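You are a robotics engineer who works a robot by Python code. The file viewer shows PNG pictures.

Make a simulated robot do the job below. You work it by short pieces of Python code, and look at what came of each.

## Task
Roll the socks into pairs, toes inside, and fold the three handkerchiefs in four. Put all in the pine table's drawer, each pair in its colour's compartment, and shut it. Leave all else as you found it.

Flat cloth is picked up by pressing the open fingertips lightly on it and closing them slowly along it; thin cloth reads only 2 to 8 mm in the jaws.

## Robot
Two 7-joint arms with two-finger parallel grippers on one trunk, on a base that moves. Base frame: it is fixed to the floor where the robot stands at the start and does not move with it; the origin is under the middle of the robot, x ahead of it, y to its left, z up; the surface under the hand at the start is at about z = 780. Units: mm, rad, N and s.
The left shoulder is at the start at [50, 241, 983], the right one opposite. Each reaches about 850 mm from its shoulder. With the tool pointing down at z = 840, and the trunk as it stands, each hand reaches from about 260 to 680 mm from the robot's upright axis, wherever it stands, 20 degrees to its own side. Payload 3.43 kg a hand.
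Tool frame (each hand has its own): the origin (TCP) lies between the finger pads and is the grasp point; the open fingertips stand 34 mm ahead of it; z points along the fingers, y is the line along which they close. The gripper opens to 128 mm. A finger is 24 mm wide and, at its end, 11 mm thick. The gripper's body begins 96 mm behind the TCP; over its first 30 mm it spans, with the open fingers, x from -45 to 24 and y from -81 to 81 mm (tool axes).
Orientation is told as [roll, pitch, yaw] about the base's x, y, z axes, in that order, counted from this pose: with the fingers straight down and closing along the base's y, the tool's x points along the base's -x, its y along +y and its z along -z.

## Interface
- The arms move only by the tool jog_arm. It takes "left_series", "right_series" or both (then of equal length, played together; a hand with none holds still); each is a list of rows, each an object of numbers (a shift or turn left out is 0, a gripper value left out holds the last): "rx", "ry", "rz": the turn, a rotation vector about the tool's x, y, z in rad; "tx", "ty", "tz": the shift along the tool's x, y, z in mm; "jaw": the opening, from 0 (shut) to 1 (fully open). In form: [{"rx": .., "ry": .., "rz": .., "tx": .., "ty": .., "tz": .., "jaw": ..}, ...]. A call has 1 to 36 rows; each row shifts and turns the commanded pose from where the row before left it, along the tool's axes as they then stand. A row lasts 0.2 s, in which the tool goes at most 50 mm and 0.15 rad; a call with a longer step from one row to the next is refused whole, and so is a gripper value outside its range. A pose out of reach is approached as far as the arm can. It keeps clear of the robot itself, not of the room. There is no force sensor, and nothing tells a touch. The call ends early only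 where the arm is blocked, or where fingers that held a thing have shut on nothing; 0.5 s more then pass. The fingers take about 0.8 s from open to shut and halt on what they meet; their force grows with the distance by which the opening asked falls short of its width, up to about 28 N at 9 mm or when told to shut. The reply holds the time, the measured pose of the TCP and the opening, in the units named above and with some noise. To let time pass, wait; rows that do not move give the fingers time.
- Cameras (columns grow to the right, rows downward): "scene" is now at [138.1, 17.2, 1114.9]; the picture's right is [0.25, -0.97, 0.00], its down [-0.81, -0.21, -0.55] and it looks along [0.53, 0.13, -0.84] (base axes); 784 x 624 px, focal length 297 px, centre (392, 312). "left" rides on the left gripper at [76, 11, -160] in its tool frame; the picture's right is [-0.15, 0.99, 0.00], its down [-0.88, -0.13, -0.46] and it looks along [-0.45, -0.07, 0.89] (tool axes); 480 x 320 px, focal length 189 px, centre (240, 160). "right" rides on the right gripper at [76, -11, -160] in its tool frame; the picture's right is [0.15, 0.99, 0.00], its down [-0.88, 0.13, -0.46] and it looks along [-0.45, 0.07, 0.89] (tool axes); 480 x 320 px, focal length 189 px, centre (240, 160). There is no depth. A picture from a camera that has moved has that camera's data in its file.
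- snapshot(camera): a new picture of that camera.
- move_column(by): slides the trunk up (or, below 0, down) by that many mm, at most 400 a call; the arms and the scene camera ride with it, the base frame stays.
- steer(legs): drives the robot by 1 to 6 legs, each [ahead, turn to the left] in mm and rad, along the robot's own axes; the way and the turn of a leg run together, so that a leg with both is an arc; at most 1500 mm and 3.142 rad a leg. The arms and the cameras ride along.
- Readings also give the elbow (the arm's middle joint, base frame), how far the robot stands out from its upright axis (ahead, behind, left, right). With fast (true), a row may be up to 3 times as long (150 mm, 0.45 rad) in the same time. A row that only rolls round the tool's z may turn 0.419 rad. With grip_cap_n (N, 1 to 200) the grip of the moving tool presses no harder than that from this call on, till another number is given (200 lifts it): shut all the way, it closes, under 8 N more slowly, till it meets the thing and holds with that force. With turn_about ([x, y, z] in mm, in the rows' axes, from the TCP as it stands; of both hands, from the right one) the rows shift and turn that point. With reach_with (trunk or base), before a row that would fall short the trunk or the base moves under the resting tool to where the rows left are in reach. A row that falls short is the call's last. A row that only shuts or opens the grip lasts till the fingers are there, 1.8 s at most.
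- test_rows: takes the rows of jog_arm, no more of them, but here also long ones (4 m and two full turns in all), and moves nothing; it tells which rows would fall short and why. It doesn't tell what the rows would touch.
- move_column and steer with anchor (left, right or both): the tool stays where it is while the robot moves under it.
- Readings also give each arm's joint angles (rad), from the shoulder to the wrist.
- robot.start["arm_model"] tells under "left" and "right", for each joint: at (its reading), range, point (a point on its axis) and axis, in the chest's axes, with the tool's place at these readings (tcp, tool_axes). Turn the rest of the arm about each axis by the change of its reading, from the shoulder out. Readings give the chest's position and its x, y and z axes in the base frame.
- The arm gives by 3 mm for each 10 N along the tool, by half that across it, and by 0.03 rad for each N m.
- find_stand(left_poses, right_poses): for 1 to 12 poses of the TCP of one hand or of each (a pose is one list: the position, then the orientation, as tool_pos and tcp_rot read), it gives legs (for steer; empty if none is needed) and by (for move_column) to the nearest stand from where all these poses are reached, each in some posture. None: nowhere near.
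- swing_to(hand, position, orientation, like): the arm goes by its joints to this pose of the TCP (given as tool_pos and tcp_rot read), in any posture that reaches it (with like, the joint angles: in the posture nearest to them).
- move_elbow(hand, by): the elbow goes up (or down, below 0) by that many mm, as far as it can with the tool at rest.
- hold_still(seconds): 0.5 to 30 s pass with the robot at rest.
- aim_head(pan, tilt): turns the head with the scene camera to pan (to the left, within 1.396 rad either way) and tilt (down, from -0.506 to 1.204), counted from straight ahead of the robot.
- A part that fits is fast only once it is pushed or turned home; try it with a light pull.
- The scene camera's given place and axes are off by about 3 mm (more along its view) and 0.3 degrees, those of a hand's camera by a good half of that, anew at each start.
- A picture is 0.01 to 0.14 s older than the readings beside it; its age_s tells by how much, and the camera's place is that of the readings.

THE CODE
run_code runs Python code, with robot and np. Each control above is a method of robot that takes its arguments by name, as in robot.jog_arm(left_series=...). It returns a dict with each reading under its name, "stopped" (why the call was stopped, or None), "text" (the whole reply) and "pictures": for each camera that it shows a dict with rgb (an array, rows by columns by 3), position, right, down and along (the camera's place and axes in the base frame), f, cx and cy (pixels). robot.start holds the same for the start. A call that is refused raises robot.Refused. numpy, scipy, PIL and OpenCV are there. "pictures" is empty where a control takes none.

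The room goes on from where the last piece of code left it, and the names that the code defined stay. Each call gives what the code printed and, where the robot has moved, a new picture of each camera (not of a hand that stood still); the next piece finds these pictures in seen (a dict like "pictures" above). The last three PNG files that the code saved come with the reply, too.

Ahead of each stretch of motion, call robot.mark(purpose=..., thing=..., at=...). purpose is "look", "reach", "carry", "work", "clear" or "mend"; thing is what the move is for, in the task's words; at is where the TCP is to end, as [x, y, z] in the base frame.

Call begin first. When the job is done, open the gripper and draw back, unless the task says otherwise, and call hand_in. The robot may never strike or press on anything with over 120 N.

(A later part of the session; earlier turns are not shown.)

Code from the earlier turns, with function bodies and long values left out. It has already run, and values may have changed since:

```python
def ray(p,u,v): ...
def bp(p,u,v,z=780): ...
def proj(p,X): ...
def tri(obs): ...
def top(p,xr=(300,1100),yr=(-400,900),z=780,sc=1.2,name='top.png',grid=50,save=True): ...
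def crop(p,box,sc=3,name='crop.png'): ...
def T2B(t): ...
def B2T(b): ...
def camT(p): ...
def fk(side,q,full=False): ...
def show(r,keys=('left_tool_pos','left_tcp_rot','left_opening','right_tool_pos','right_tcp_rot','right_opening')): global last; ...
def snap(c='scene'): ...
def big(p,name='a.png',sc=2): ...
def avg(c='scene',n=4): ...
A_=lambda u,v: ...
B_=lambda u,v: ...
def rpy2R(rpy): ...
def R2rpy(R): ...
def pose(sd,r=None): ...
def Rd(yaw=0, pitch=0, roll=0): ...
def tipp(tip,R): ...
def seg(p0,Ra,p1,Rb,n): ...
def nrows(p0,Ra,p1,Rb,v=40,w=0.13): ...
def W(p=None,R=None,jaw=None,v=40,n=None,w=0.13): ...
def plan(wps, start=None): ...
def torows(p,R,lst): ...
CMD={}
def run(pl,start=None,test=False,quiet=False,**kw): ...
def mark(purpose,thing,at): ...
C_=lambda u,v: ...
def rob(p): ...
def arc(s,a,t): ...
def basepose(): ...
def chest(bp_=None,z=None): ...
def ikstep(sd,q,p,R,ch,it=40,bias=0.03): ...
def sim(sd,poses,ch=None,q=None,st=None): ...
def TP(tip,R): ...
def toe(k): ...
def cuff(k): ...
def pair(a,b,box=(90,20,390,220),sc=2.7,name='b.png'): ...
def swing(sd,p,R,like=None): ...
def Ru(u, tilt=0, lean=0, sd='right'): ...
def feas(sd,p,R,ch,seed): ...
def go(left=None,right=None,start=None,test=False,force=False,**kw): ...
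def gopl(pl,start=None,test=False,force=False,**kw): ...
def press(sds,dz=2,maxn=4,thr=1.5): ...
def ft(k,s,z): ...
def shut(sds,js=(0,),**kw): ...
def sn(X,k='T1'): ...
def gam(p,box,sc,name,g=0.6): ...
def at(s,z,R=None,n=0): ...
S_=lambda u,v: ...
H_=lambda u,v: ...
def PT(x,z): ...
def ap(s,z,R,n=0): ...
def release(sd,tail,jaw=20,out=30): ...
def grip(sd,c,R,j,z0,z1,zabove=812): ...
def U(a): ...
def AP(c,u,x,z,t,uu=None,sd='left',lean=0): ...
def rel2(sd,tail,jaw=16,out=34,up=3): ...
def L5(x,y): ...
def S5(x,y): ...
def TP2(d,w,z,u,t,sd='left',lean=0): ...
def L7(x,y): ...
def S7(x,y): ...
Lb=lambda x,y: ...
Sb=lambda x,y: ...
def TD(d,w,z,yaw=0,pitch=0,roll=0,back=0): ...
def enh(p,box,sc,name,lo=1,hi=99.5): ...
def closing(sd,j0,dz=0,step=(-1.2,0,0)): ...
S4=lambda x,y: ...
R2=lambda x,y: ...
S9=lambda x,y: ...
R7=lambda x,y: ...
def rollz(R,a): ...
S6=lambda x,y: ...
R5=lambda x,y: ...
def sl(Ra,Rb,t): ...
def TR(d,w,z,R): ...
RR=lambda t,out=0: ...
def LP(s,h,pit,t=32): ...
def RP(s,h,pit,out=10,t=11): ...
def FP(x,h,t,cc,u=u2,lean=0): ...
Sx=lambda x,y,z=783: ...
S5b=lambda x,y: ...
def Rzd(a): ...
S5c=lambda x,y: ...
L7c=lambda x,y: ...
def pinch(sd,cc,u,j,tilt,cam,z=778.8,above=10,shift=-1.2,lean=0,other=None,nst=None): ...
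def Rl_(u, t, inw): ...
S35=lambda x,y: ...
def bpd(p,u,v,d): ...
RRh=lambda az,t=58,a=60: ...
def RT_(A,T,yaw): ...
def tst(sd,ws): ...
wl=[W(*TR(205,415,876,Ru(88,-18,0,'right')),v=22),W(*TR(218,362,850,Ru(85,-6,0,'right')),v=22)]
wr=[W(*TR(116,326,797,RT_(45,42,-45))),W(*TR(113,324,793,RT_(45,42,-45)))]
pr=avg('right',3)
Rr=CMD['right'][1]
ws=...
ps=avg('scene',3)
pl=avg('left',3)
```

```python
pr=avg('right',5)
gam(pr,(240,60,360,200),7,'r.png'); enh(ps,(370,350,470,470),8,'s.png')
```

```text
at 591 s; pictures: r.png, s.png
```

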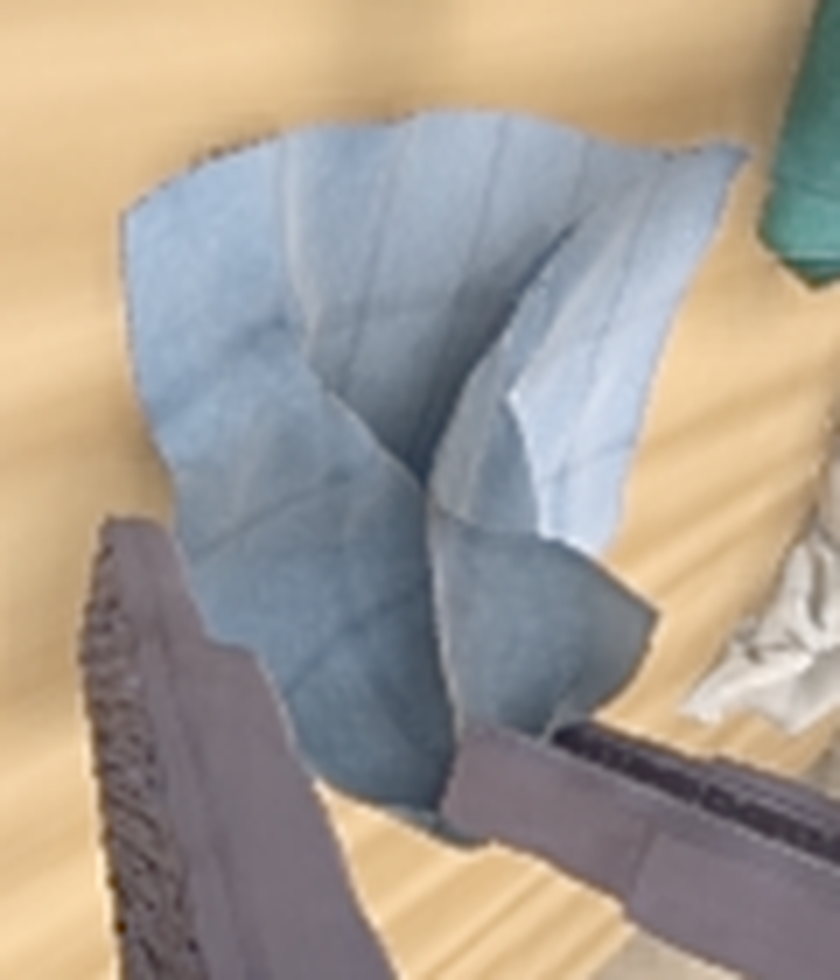

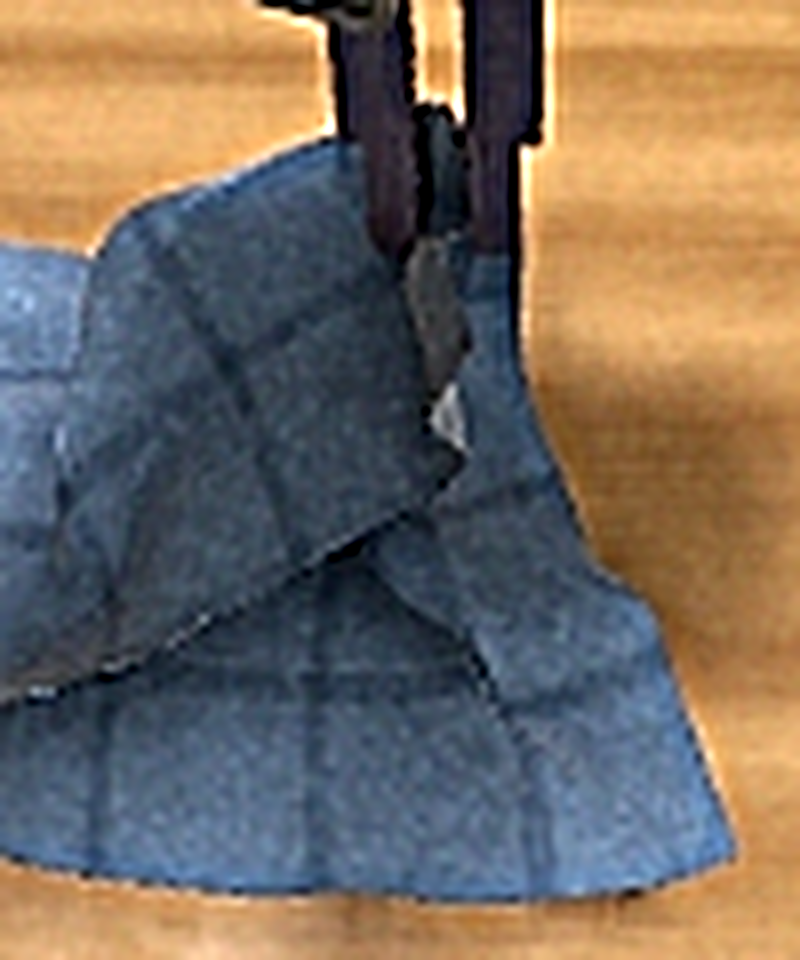

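```python
mark('mend','blue handkerchief',(150,305,830))
wl=[W(*TR(205,325,828,Ru(84,6,0,'right')),v=18),W(*TR(178,308,812,Ru(83,14,0,'right')),v=15),W(*TR(152,312,797,Ru(83,20,0,'right')),v=15)]
r=go(left=wl,start=dict(CMD))
ps=avg('scene',3); pr=avg('right',3)
top(ps,(40,340),(250,650),781,2.6,'s.png'); gam(pr,(220,50,380,210),6,'r.png')
```

```text
9 rows: left hand would fall short: row 5, 6, 7, 8, 9 (row 5: the arm would meet the robot's body; short by 9.0 mm and 0.035 rad; no clear posture reaches the last pose from here; it does with the tool turned by [-0.244, 0.105, 0.0] rad about the base axes; with reach_with the robot looks for a place from which the rows are in reach)
Traceback (most recent call last):
  File "code233", line 3, in <module>
    r=go(left=wl,start=dict(CMD))
  File "code30", line 5, in go
    return gopl(plan(w,start),start,test,force,**kw)
  File "code30", line 9, in gopl
    if 'short' in r['text'] and not force: raise RuntimeError('not in reach')
                                           ^^^^^^^^^^^^^^^^^^^^^^^^^^^^^^^^^^
RuntimeError: not in reach
at 591 s; pictures: scene
```

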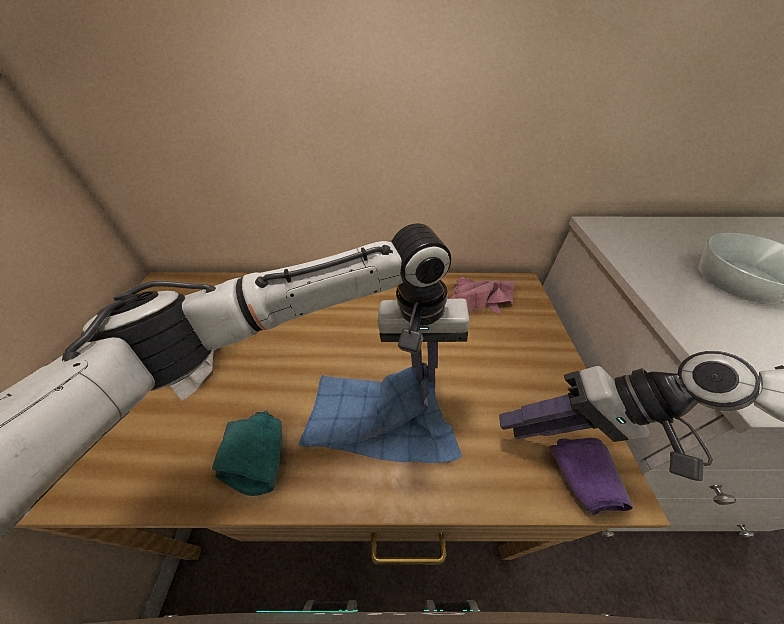

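```python
wl=[W(*TR(205,325,828,Ru(84,2,0,'right')),v=18),W(*TR(178,308,812,Ru(83,5,0,'right')),v=15),W(*TR(152,312,797,Ru(83,7,0,'right')),v=15)]
Rr=RT_(80,40,-10)
wr=[W(*TR(140,205,840,Rr)),W(*TR(146,195,845,Rr)),W(*TR(146,195,845,Rr))]
r=go(left=wl,right=wr,start=dict(CMD))
ps=avg('scene',3); pr=avg('right',3)
top(ps,(40,340),(250,650),781,2.6,'s.png'); gam(pr,(220,50,380,210),6,'r.png')
```

```text
9 rows: every row is in reach
left err [-0.4  0.6  2.2] 0.004
right err [ 0.8  0.9 -0.6] 0.005
t 593.5 stopped: None
  left T [151.1 308.5 832.9] rot [0.122, 0.004, -0.379] open 10.7 q [ 1.2  -0.24 -1.55  1.21  1.17 -1.66  1.33] elb [  94.  575. 1082.]
  right T [143.  174.3 870.4] rot [0.702, 0.002, -0.429] open 29.8 q [ 1.58  1.4  -2.05  1.98  2.11 -0.75  0.34] elb [-116. -116. 1179.]
  base T [-237.3  428.6] hd -0.002 chest [-233.   428.7 1188.2]
at 594 s; pictures: scene, right, left, s.png, r.png
```

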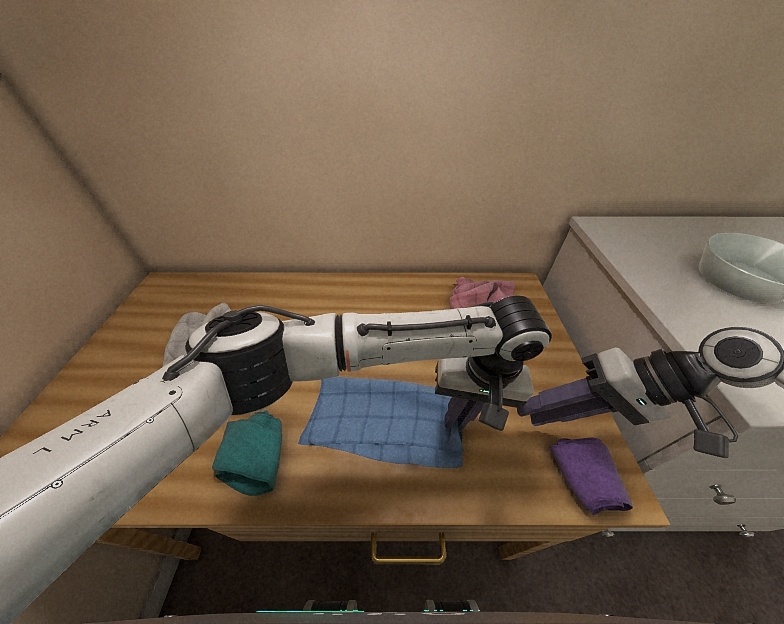

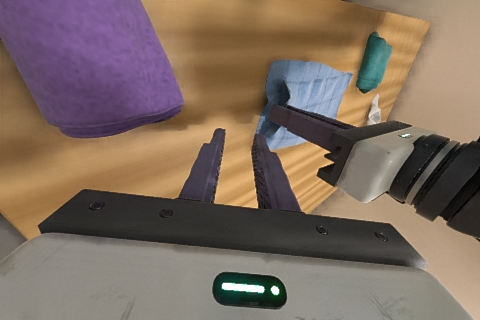

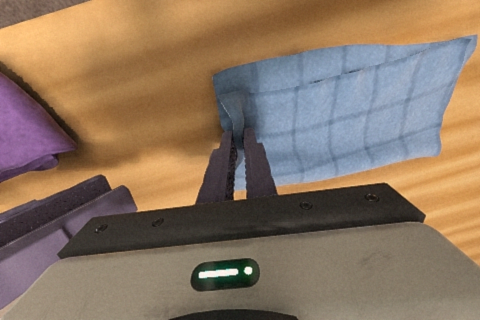

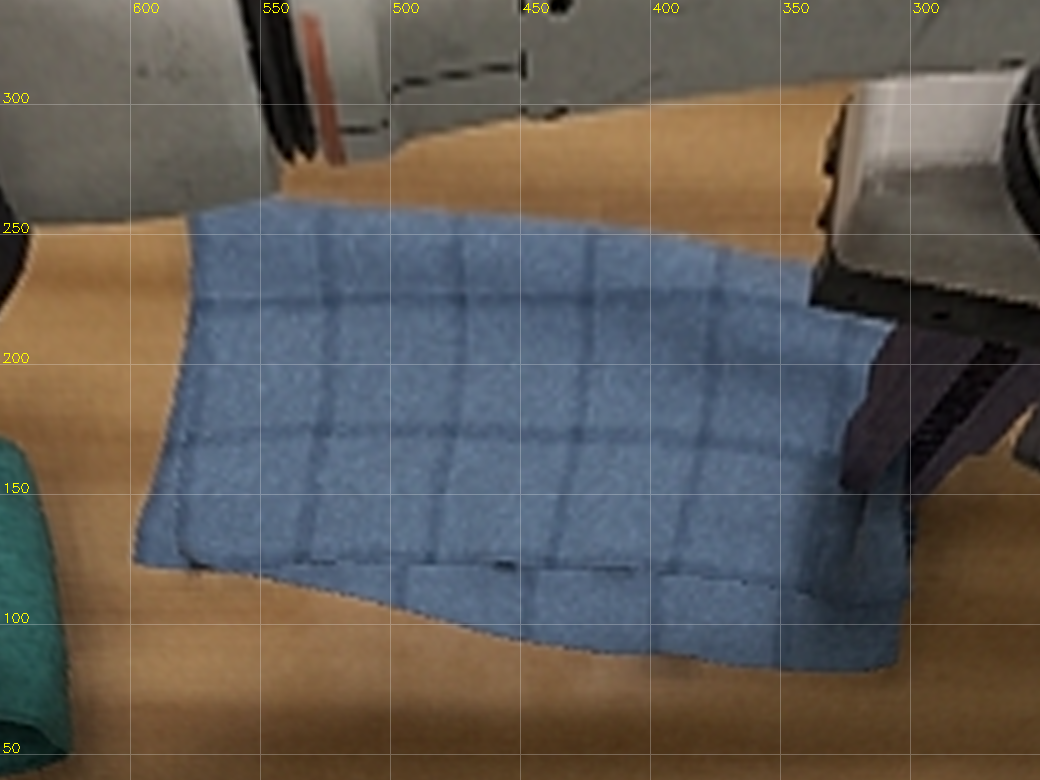

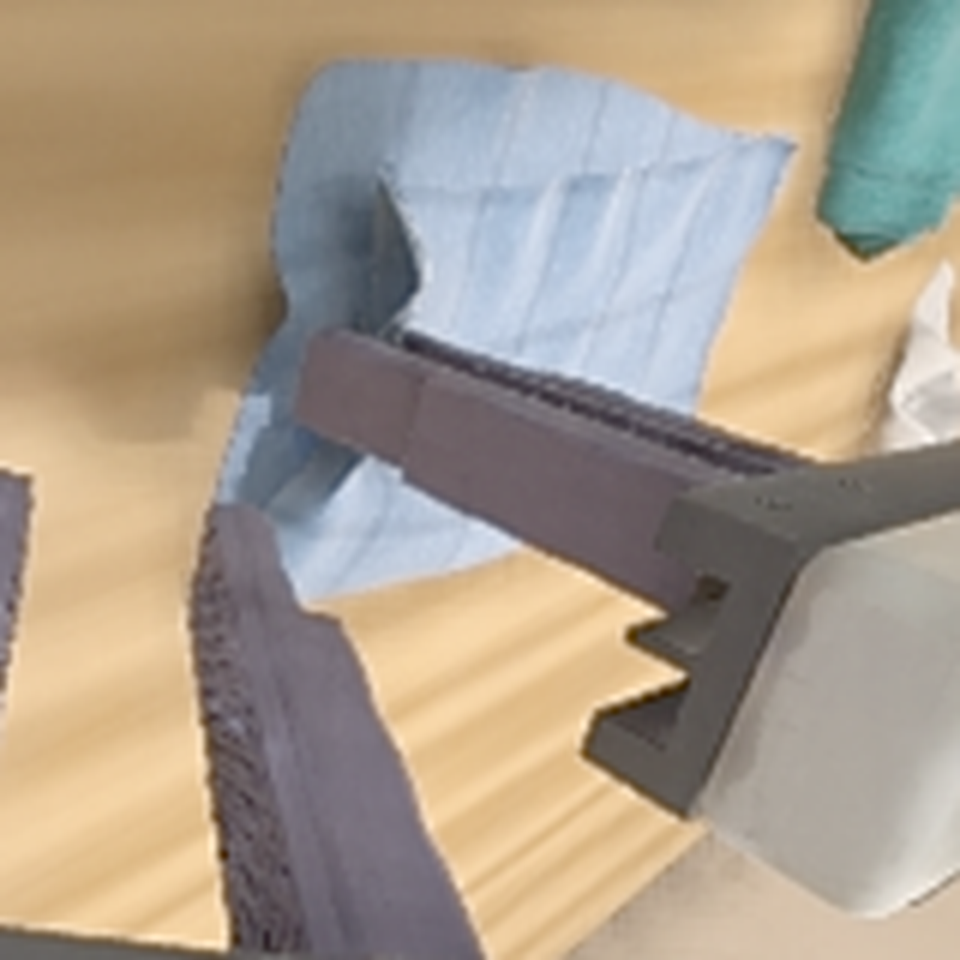

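```python
Rl=Ru(83,6,0,'right')
wl=[W(*TR(138,314,795,Rl),v=10),W(*TR(127,317,791,Rl),v=10),W(*TR(127,314,791,Rl),jaw=22,n=1),W(*TR(127,310,792,Rl),jaw=34,n=1),W(*TR(127,306,793,Rl),jaw=48,n=1),W(*TR(127,304,796,Rl),n=2),W(*TR(140,312,818,Ru(83,1.2,0,'right')),v=15)]
r=go(left=wl,start=dict(CMD))
ps=avg('scene',3); pl=avg('left',4); pr=avg('right',3)
top(ps,(40,340),(250,650),781,2.6,'s.png'); top(pl,(50,290),(250,490),782,4,'l.png',grid=20); gam(pr,(220,50,380,210),6,'r.png')
```

```text
11 rows: every row is in reach
left err [ 0.1 -0.3  2.4] 0.003
t 596.1 stopped: None
  left T [140.  311.  854.4] rot [0.019, 0.002, -0.379] open 48.3 q [ 1.21 -0.14 -1.5   1.39  1.19 -1.64  1.39] elb [ 102.  605. 1082.]
  right T [143.  174.3 870.3] rot [0.702, 0.002, -0.431] open 29.8 q [ 1.58  1.4  -2.05  1.98  2.11 -0.75  0.34] elb [-116. -116. 1179.]
  base T [-237.3  428.6] hd -0.002 chest [-233.   428.6 1187.8]
at 596 s; pictures: scene, left, s.png, l.png, r.png
```

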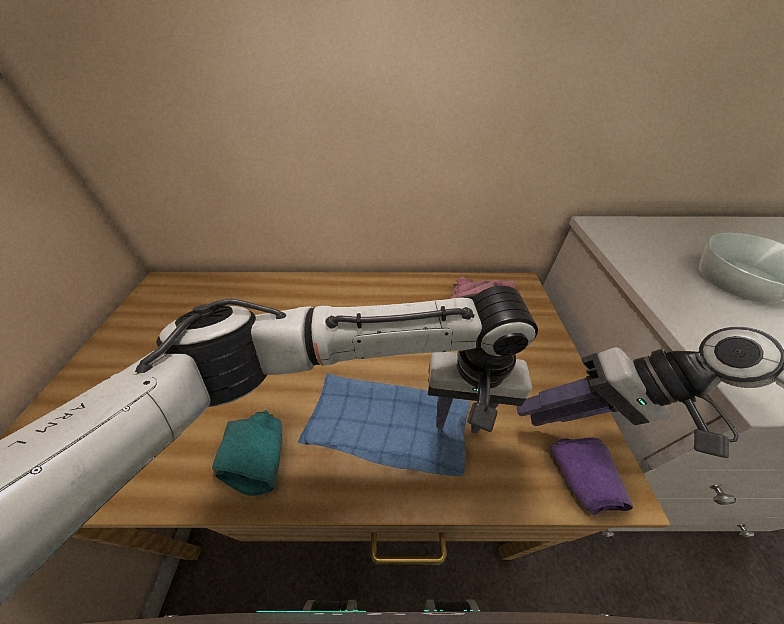

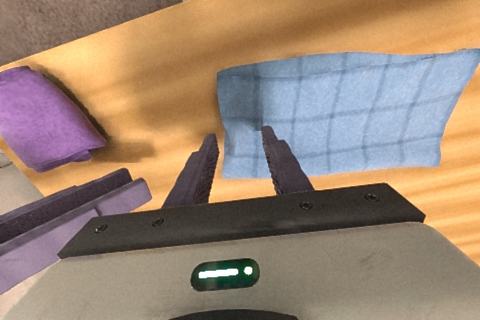

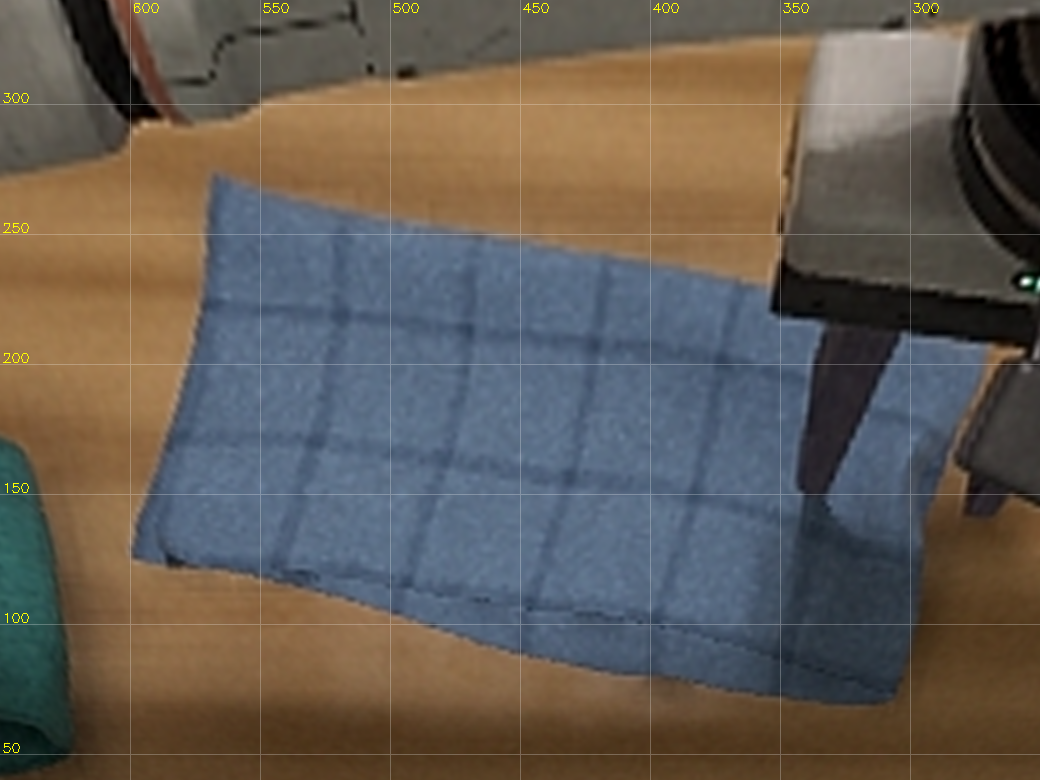

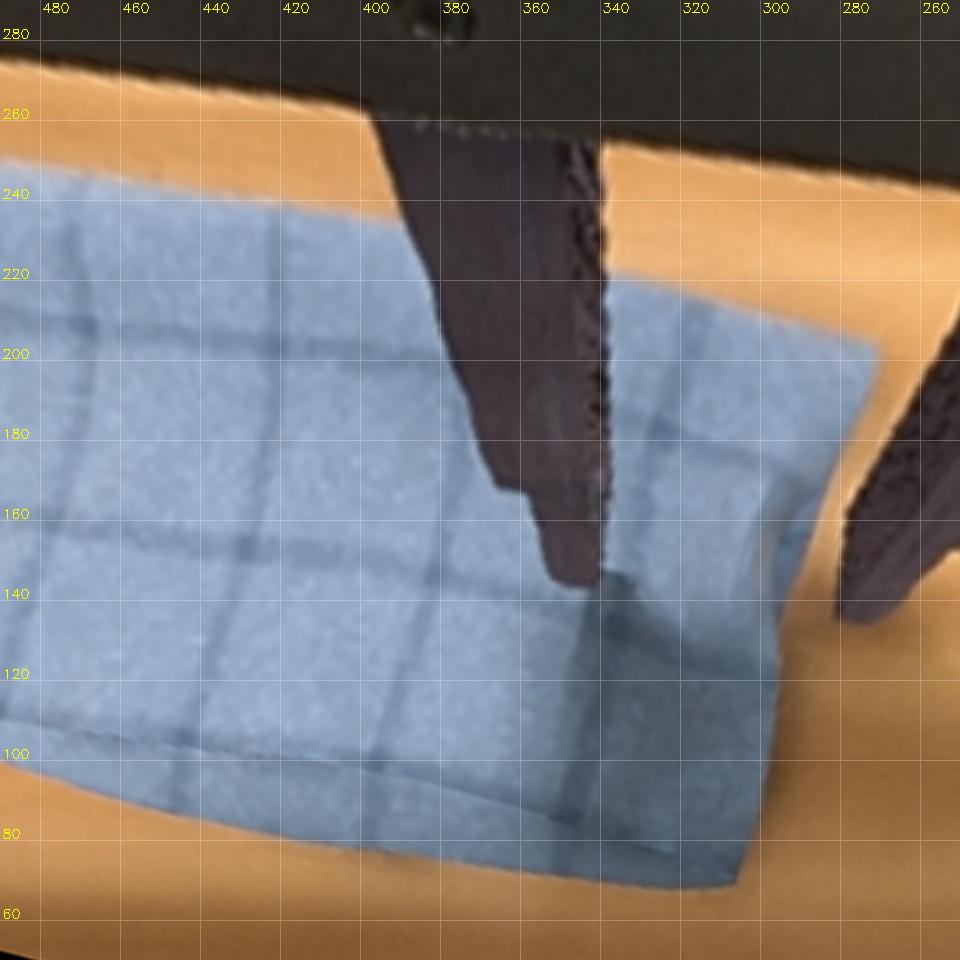

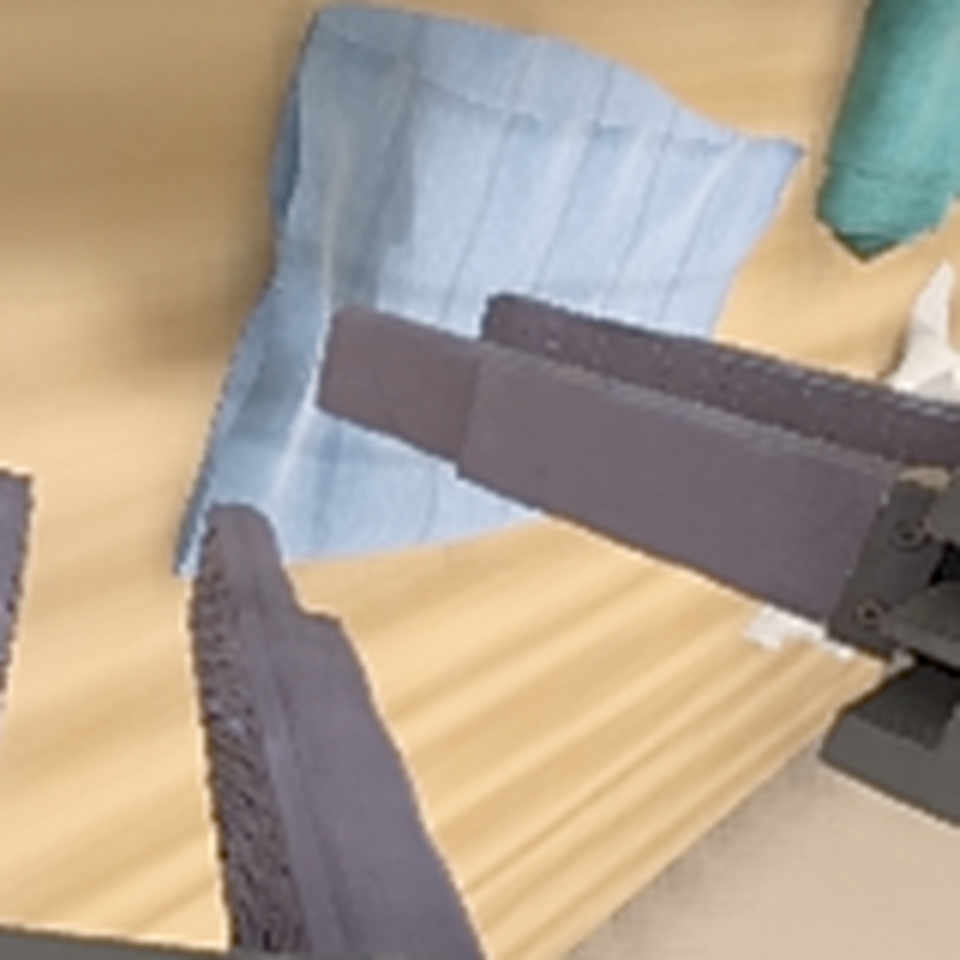

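```python
mark('reach','blue handkerchief',(132,315,812))
r=pinch('left',(132.5,315.3),78,48,1.5,'right',z=776.3)
pl=avg('left',4); pr=avg('right',3); ps=avg('scene',3)
gam(pl,(170,60,330,220),6,'l.png'); gam(pr,(220,30,380,190),6,'r.png'); top(ps,(40,340),(220,620),781,2.6,'s.png')
```

```text
13 rows: every row is in reach
left err [0.6 0.9 5. ] 0.009
t 599.1 stopped: None
  left T [130.7 304.8 815.1] rot [0.035, -0.003, -0.464] open 11.2 q [ 1.15 -0.18 -1.56  1.33  1.14 -1.58  1.31] elb [  93.  595. 1065.]
  right T [142.7 174.6 870.6] rot [0.7, 0.002, -0.429] open 29.8 q [ 1.58  1.4  -2.05  1.98  2.11 -0.75  0.34] elb [-116. -116. 1179.]
  base T [-237.3  428.6] hd -0.002 chest [-233.5  429.  1187.8]
at 599 s; pictures: scene, left, l.png, r.png, s.png
```

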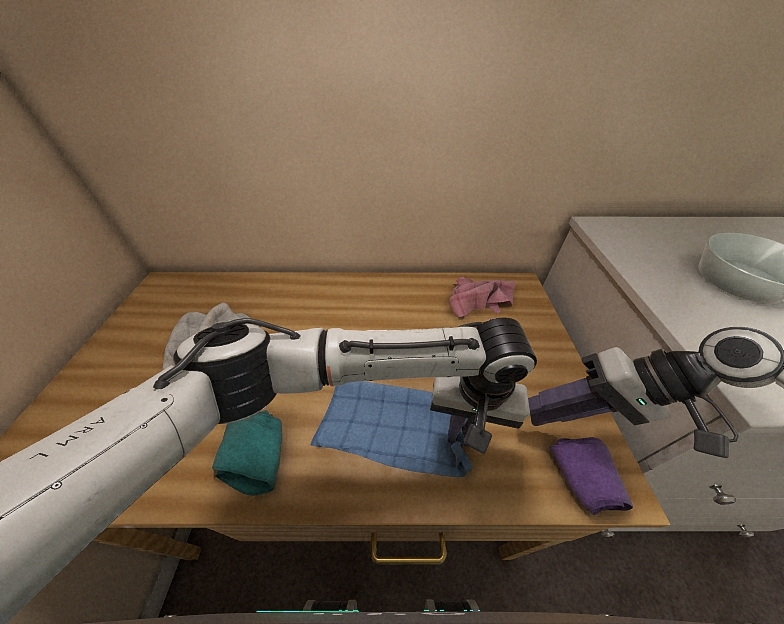

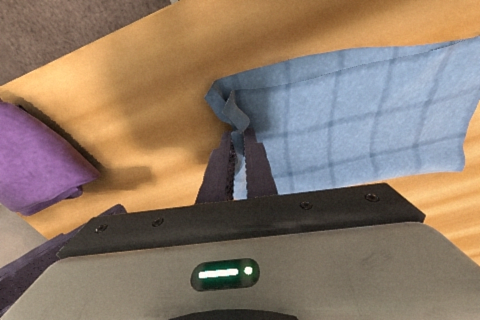

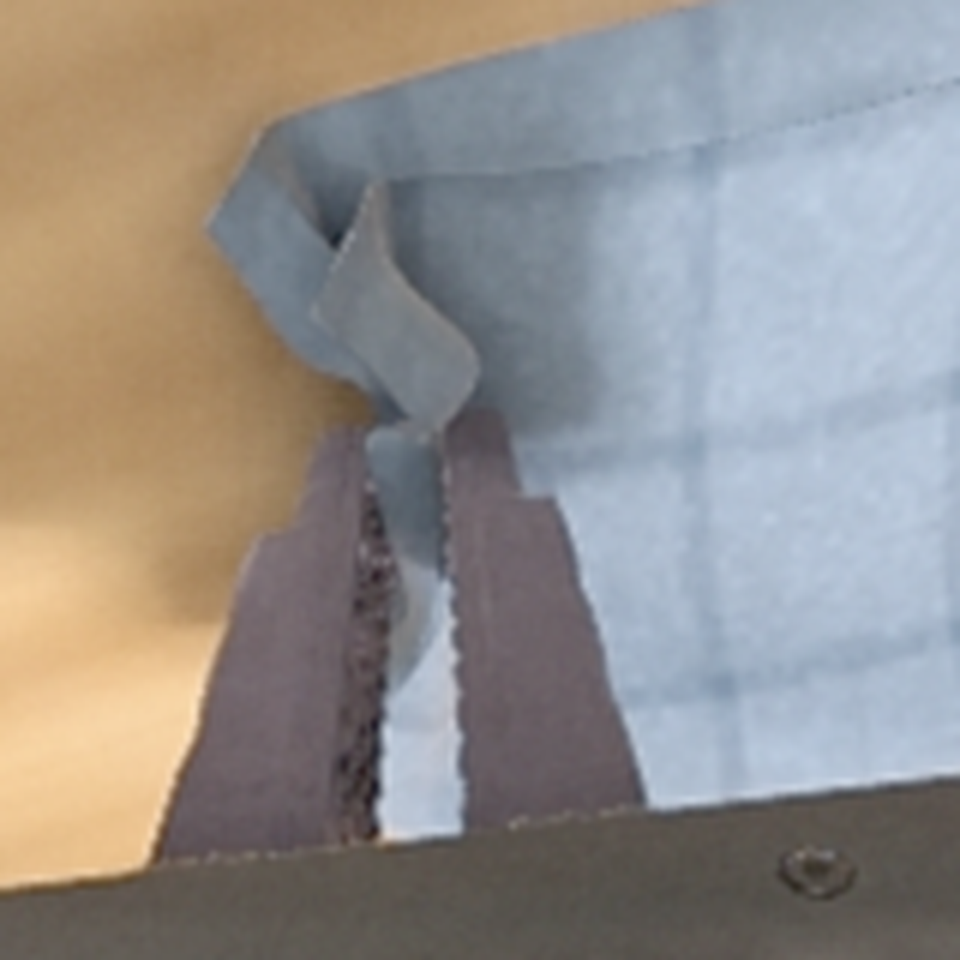

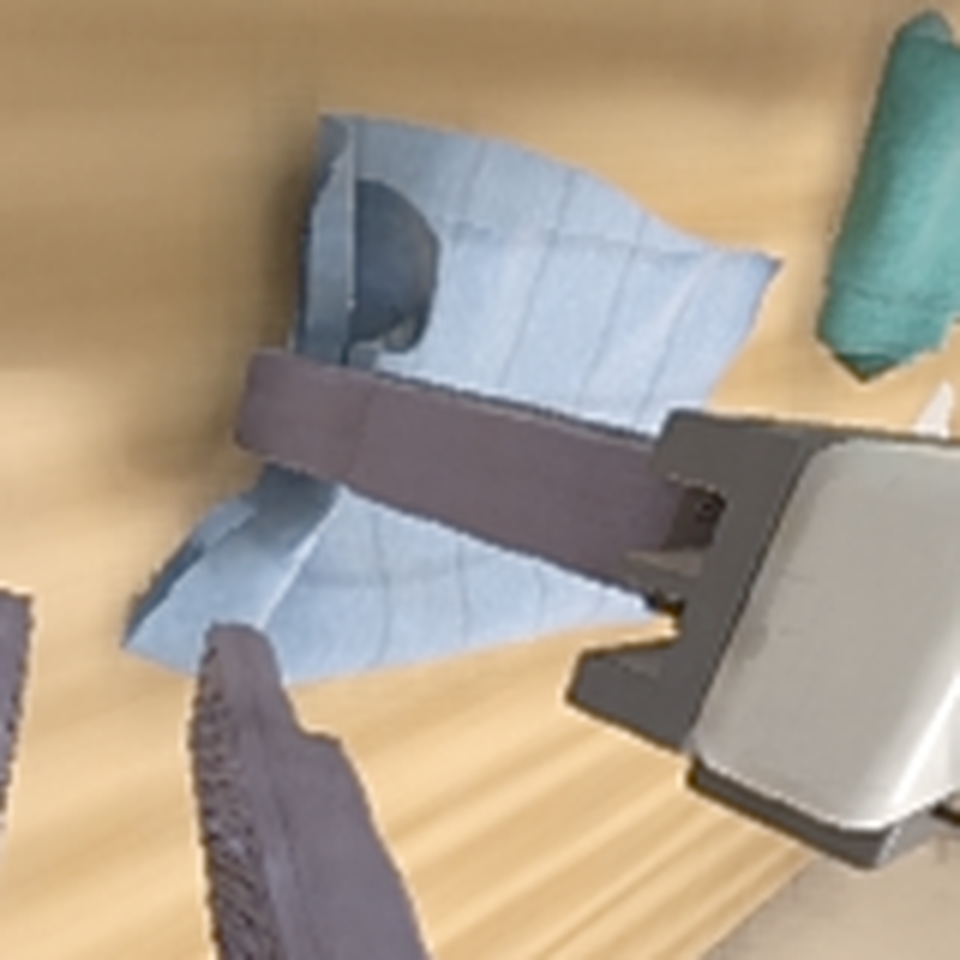

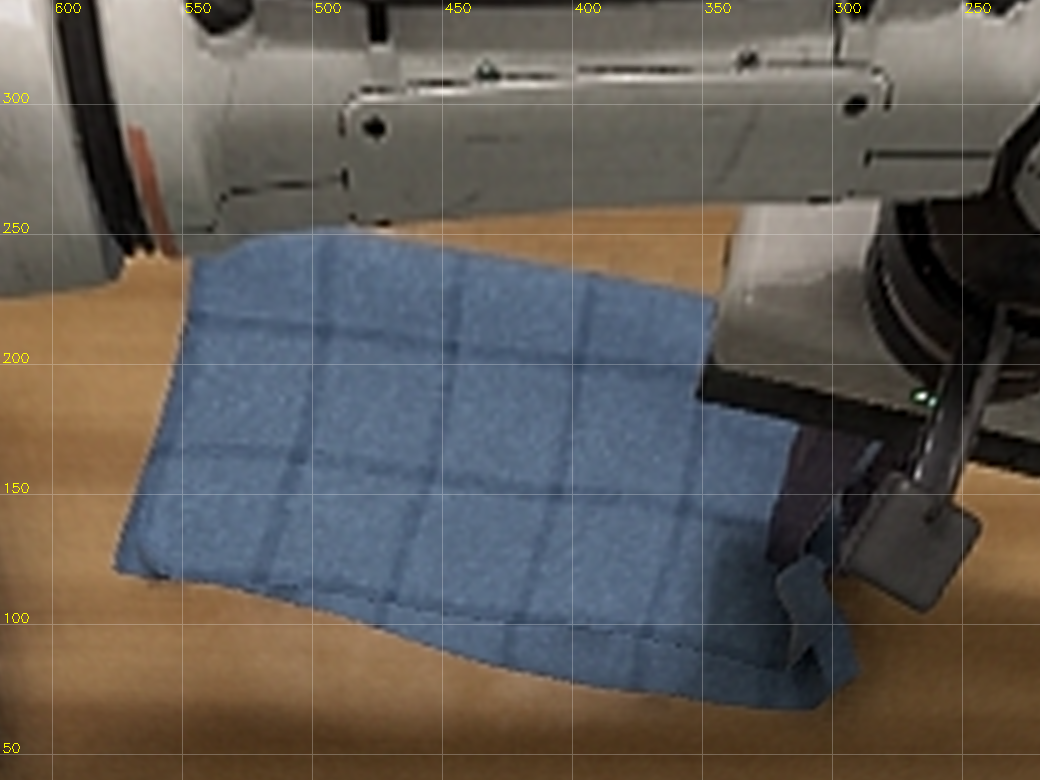

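```python
cc=(130.5,304.5); u3=79
mark('work','blue handkerchief',(178,530,830))
r=go(left=[W(*FP(2,14,0,cc,u=u3),v=10),W(*FP(16,42,-5,cc,u=u3),v=18)],start=dict(CMD))
pl=avg('left',4); pr=avg('right',3)
gam(pl,(150,40,330,220),5,'l.png'); gam(pr,(220,30,380,190),6,'r.png')
```

```text
4 rows: every row is in reach
left err [-0.6 -0.3  1.5] 0.003
t 600.4 stopped: None
  left T [133.5 322.8 858.4] rot [-0.085, 0.0, -0.447] open 10.4 q [ 1.19 -0.02 -1.47  1.54  1.2  -1.58  1.34] elb [ 105.  641. 1074.]
  right T [142.9 174.1 870.4] rot [0.702, 0.002, -0.431] open 29.8 q [ 1.58  1.4  -2.05  1.98  2.11 -0.75  0.34] elb [-116. -116. 1179.]
  base T [-237.3  428.6] hd -0.002 chest [-233.   428.5 1187.9]
at 601 s; pictures: scene, left, l.png, r.png
```

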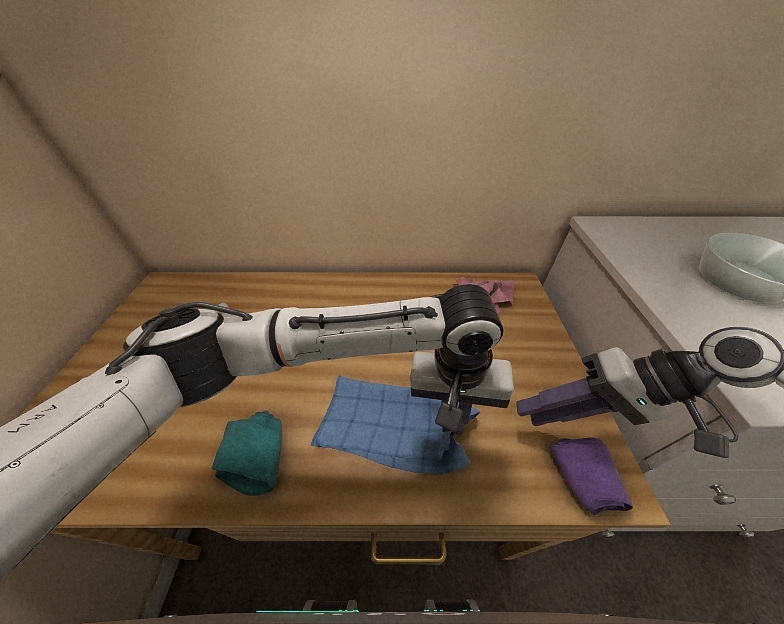

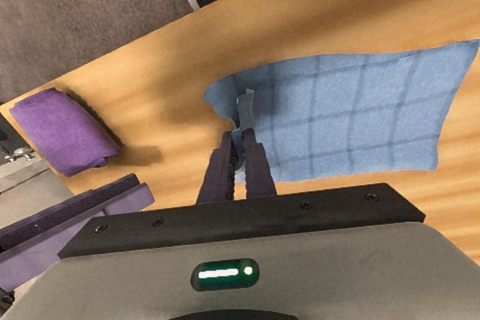

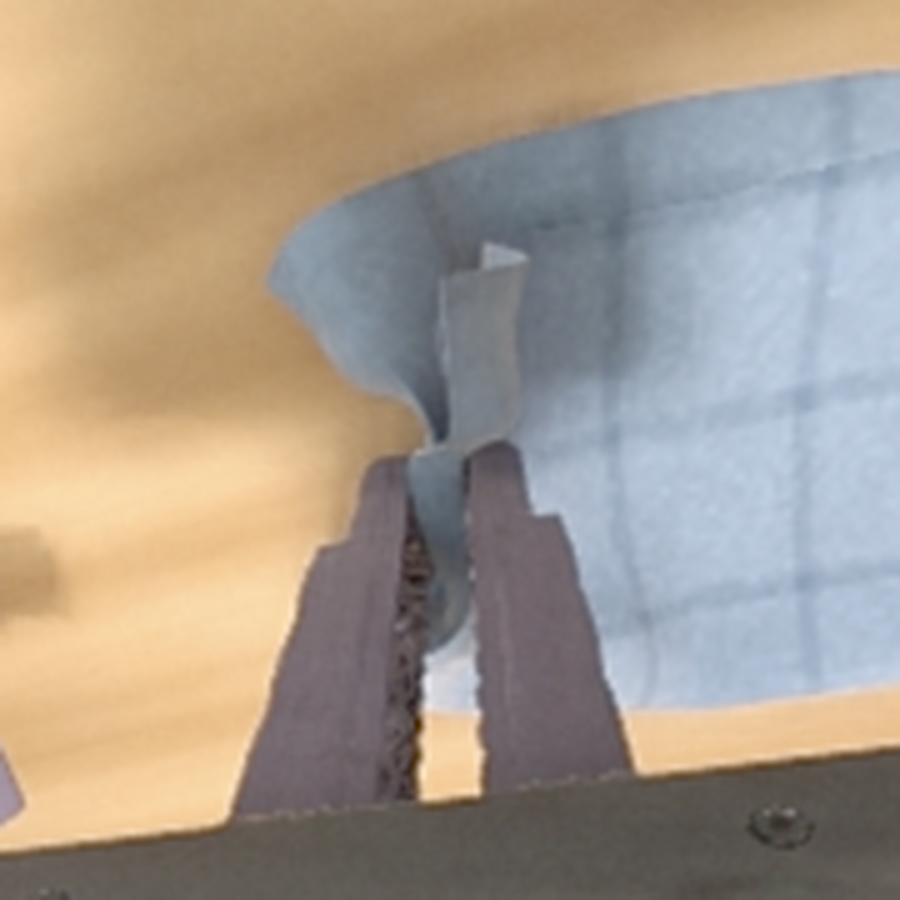

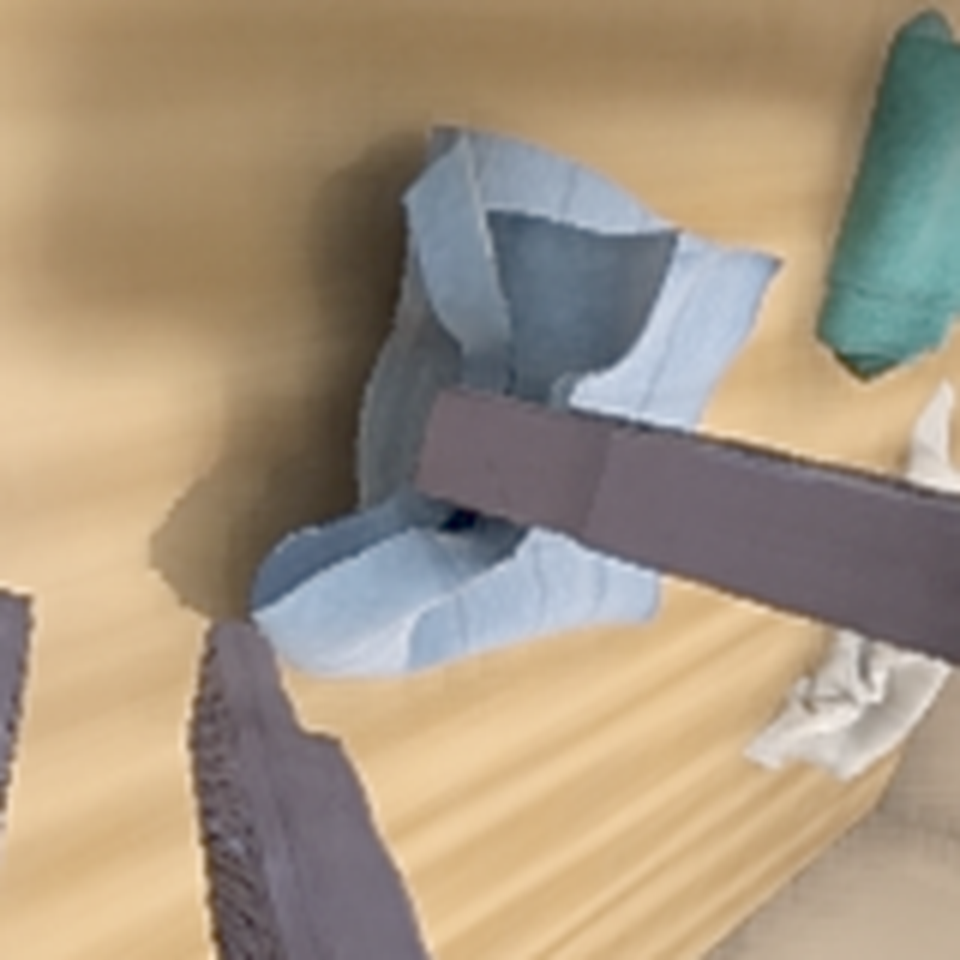

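```python
u3=80
ws=[W(*FP(x,h,t,cc,u=u3),v=26) for x,h,t in [(52,74,-13),(102,90,-25),(158,72,-35),(206,32,-42)]]
r=go(left=ws,start=dict(CMD))
pl=avg('left',3); ps=avg('scene',3); pr=avg('right',3)
gam(pl,(140,30,340,230),5,'l.png'); top(ps,(40,340),(350,750),781,2.6,'s.png'); gam(pr,(240,20,380,160),6,'r.png')
```

```text
11 rows: every row is in reach
left err [-0.1  0.2  1.3] 0.009
t 603.4 stopped: None
  left T [170.1 529.9 839.6] rot [-0.728, 0.002, -0.424] open 10.4 q [ 0.77  0.85 -1.07  1.78  1.68 -1.13  0.48] elb [ -23.  890. 1038.]
  right T [143.  174.3 870.4] rot [0.702, 0.002, -0.431] open 29.8 q [ 1.57  1.4  -2.05  1.98  2.11 -0.75  0.34] elb [-116. -116. 1180.]
  base T [-237.3  428.6] hd -0.002 chest [-233.   428.5 1188.6]
at 604 s; pictures: scene, left, l.png, s.png, r.png
```

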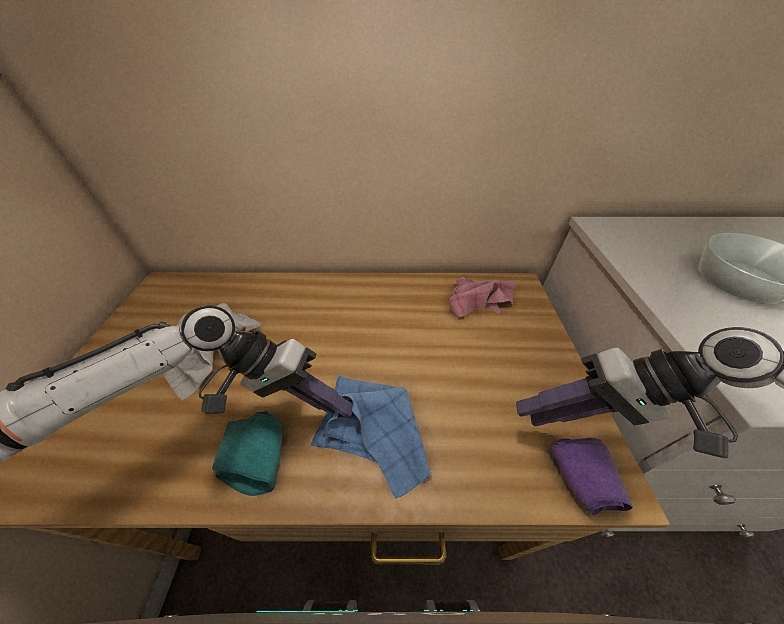

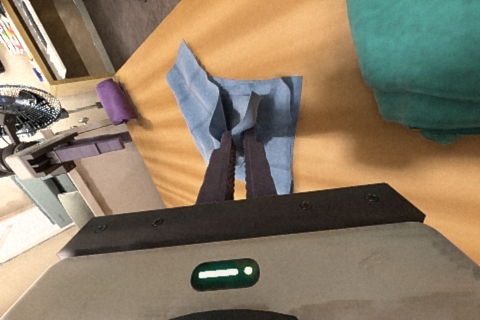

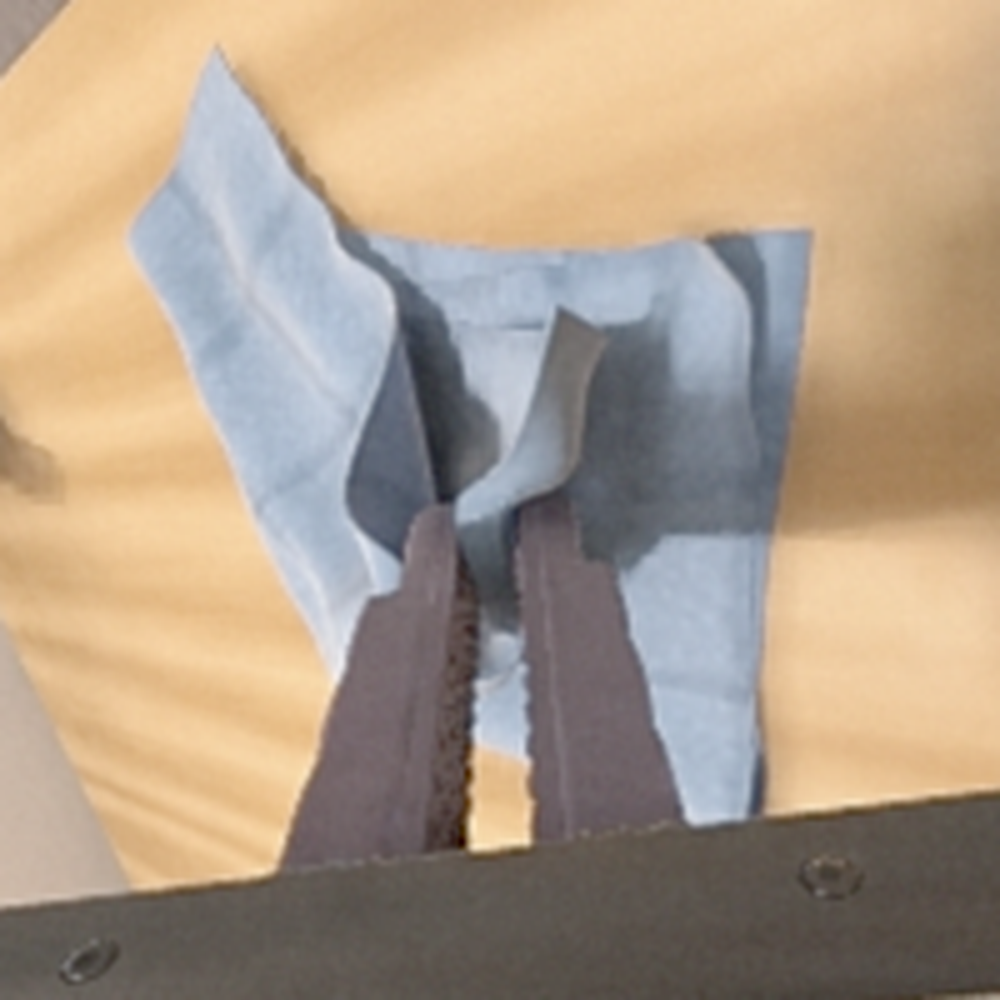

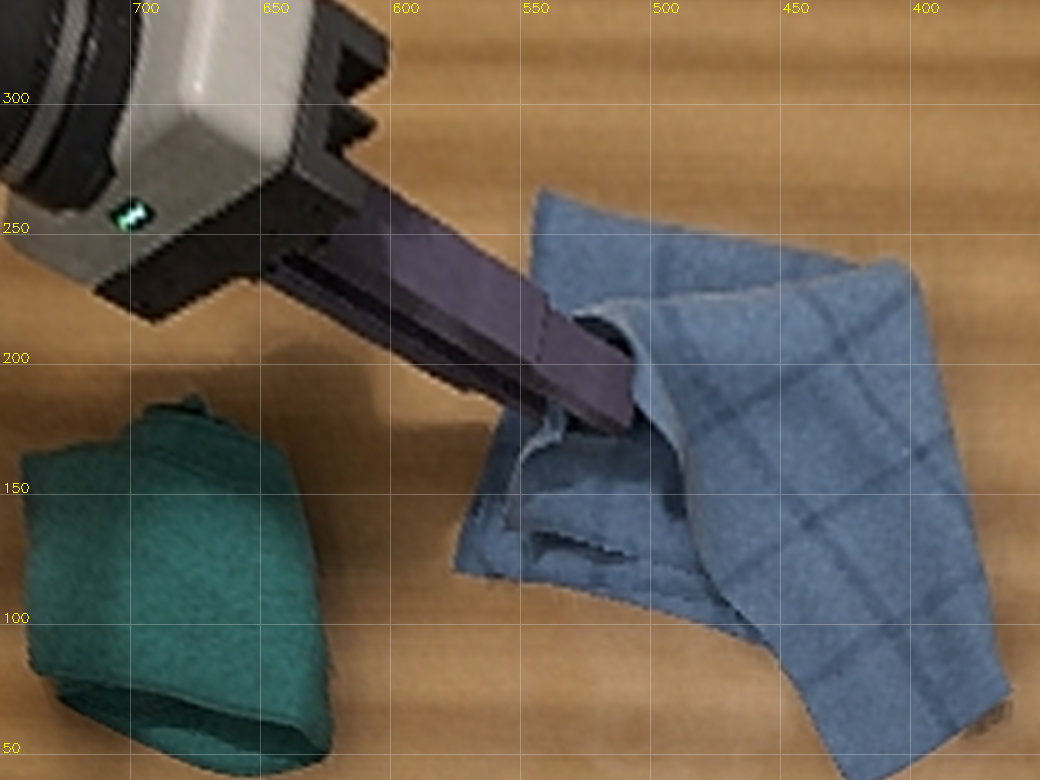

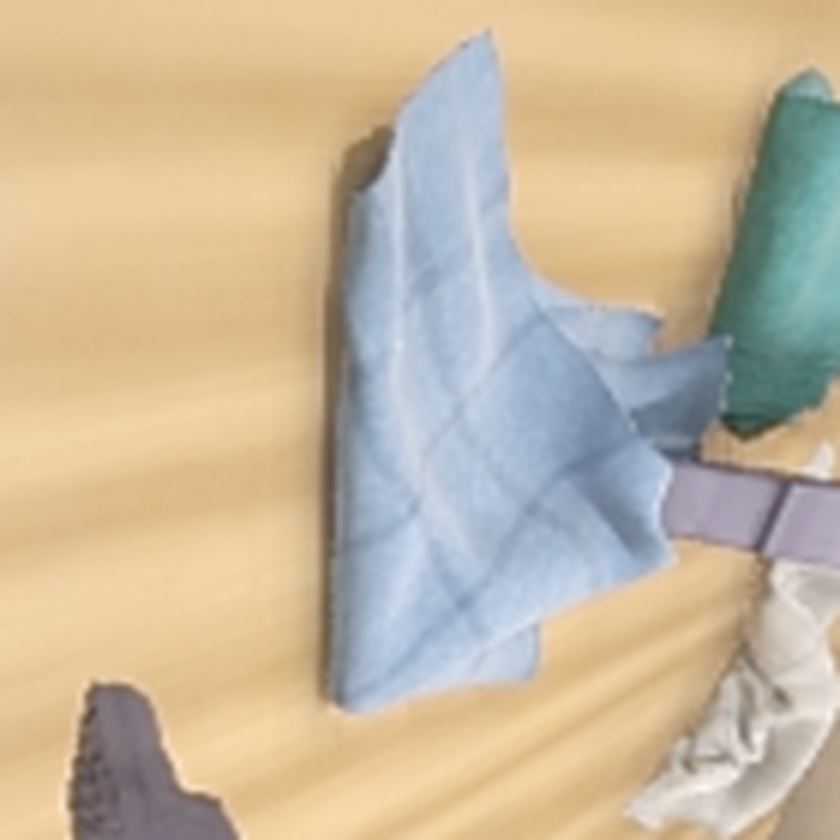

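```python
pl=avg('left',5); ps=avg('scene',5); pr=avg('right',4)
enh(ps,(300,365,440,505),7,'s.png')
print('corner',tri([(ps,396,498),(pl,183.3,38.8),(pr,321.5,25)]), bp(ps,396,498,782))
print('foldend',tri([(ps,431,478),(pl,165.6,76)]))
print('NL corner',bp(ps,311,446,782),bp(pl,302.4,76,782),'FL',bp(ps,340,376,783))
```

```text
corner (array([ 34.81653056, 420.94415249, 780.16229328]), [array([0.1, 1.3]), array([-0.5, -0.6]), array([-0.4,  1.9])]) [ 36.25477481 421.03313947 782.        ]
foldend (array([ 64.33547889, 362.19521509, 790.35710829]), [array([ 0.2, -0.9]), array([ 0., -1.])])
NL corner [118.36483092 573.5041766  782.        ] [119.23029507 574.07143606 782.        ] FL [263.43370018 538.05440558 783.        ]
at 604 s; pictures: s.png
```

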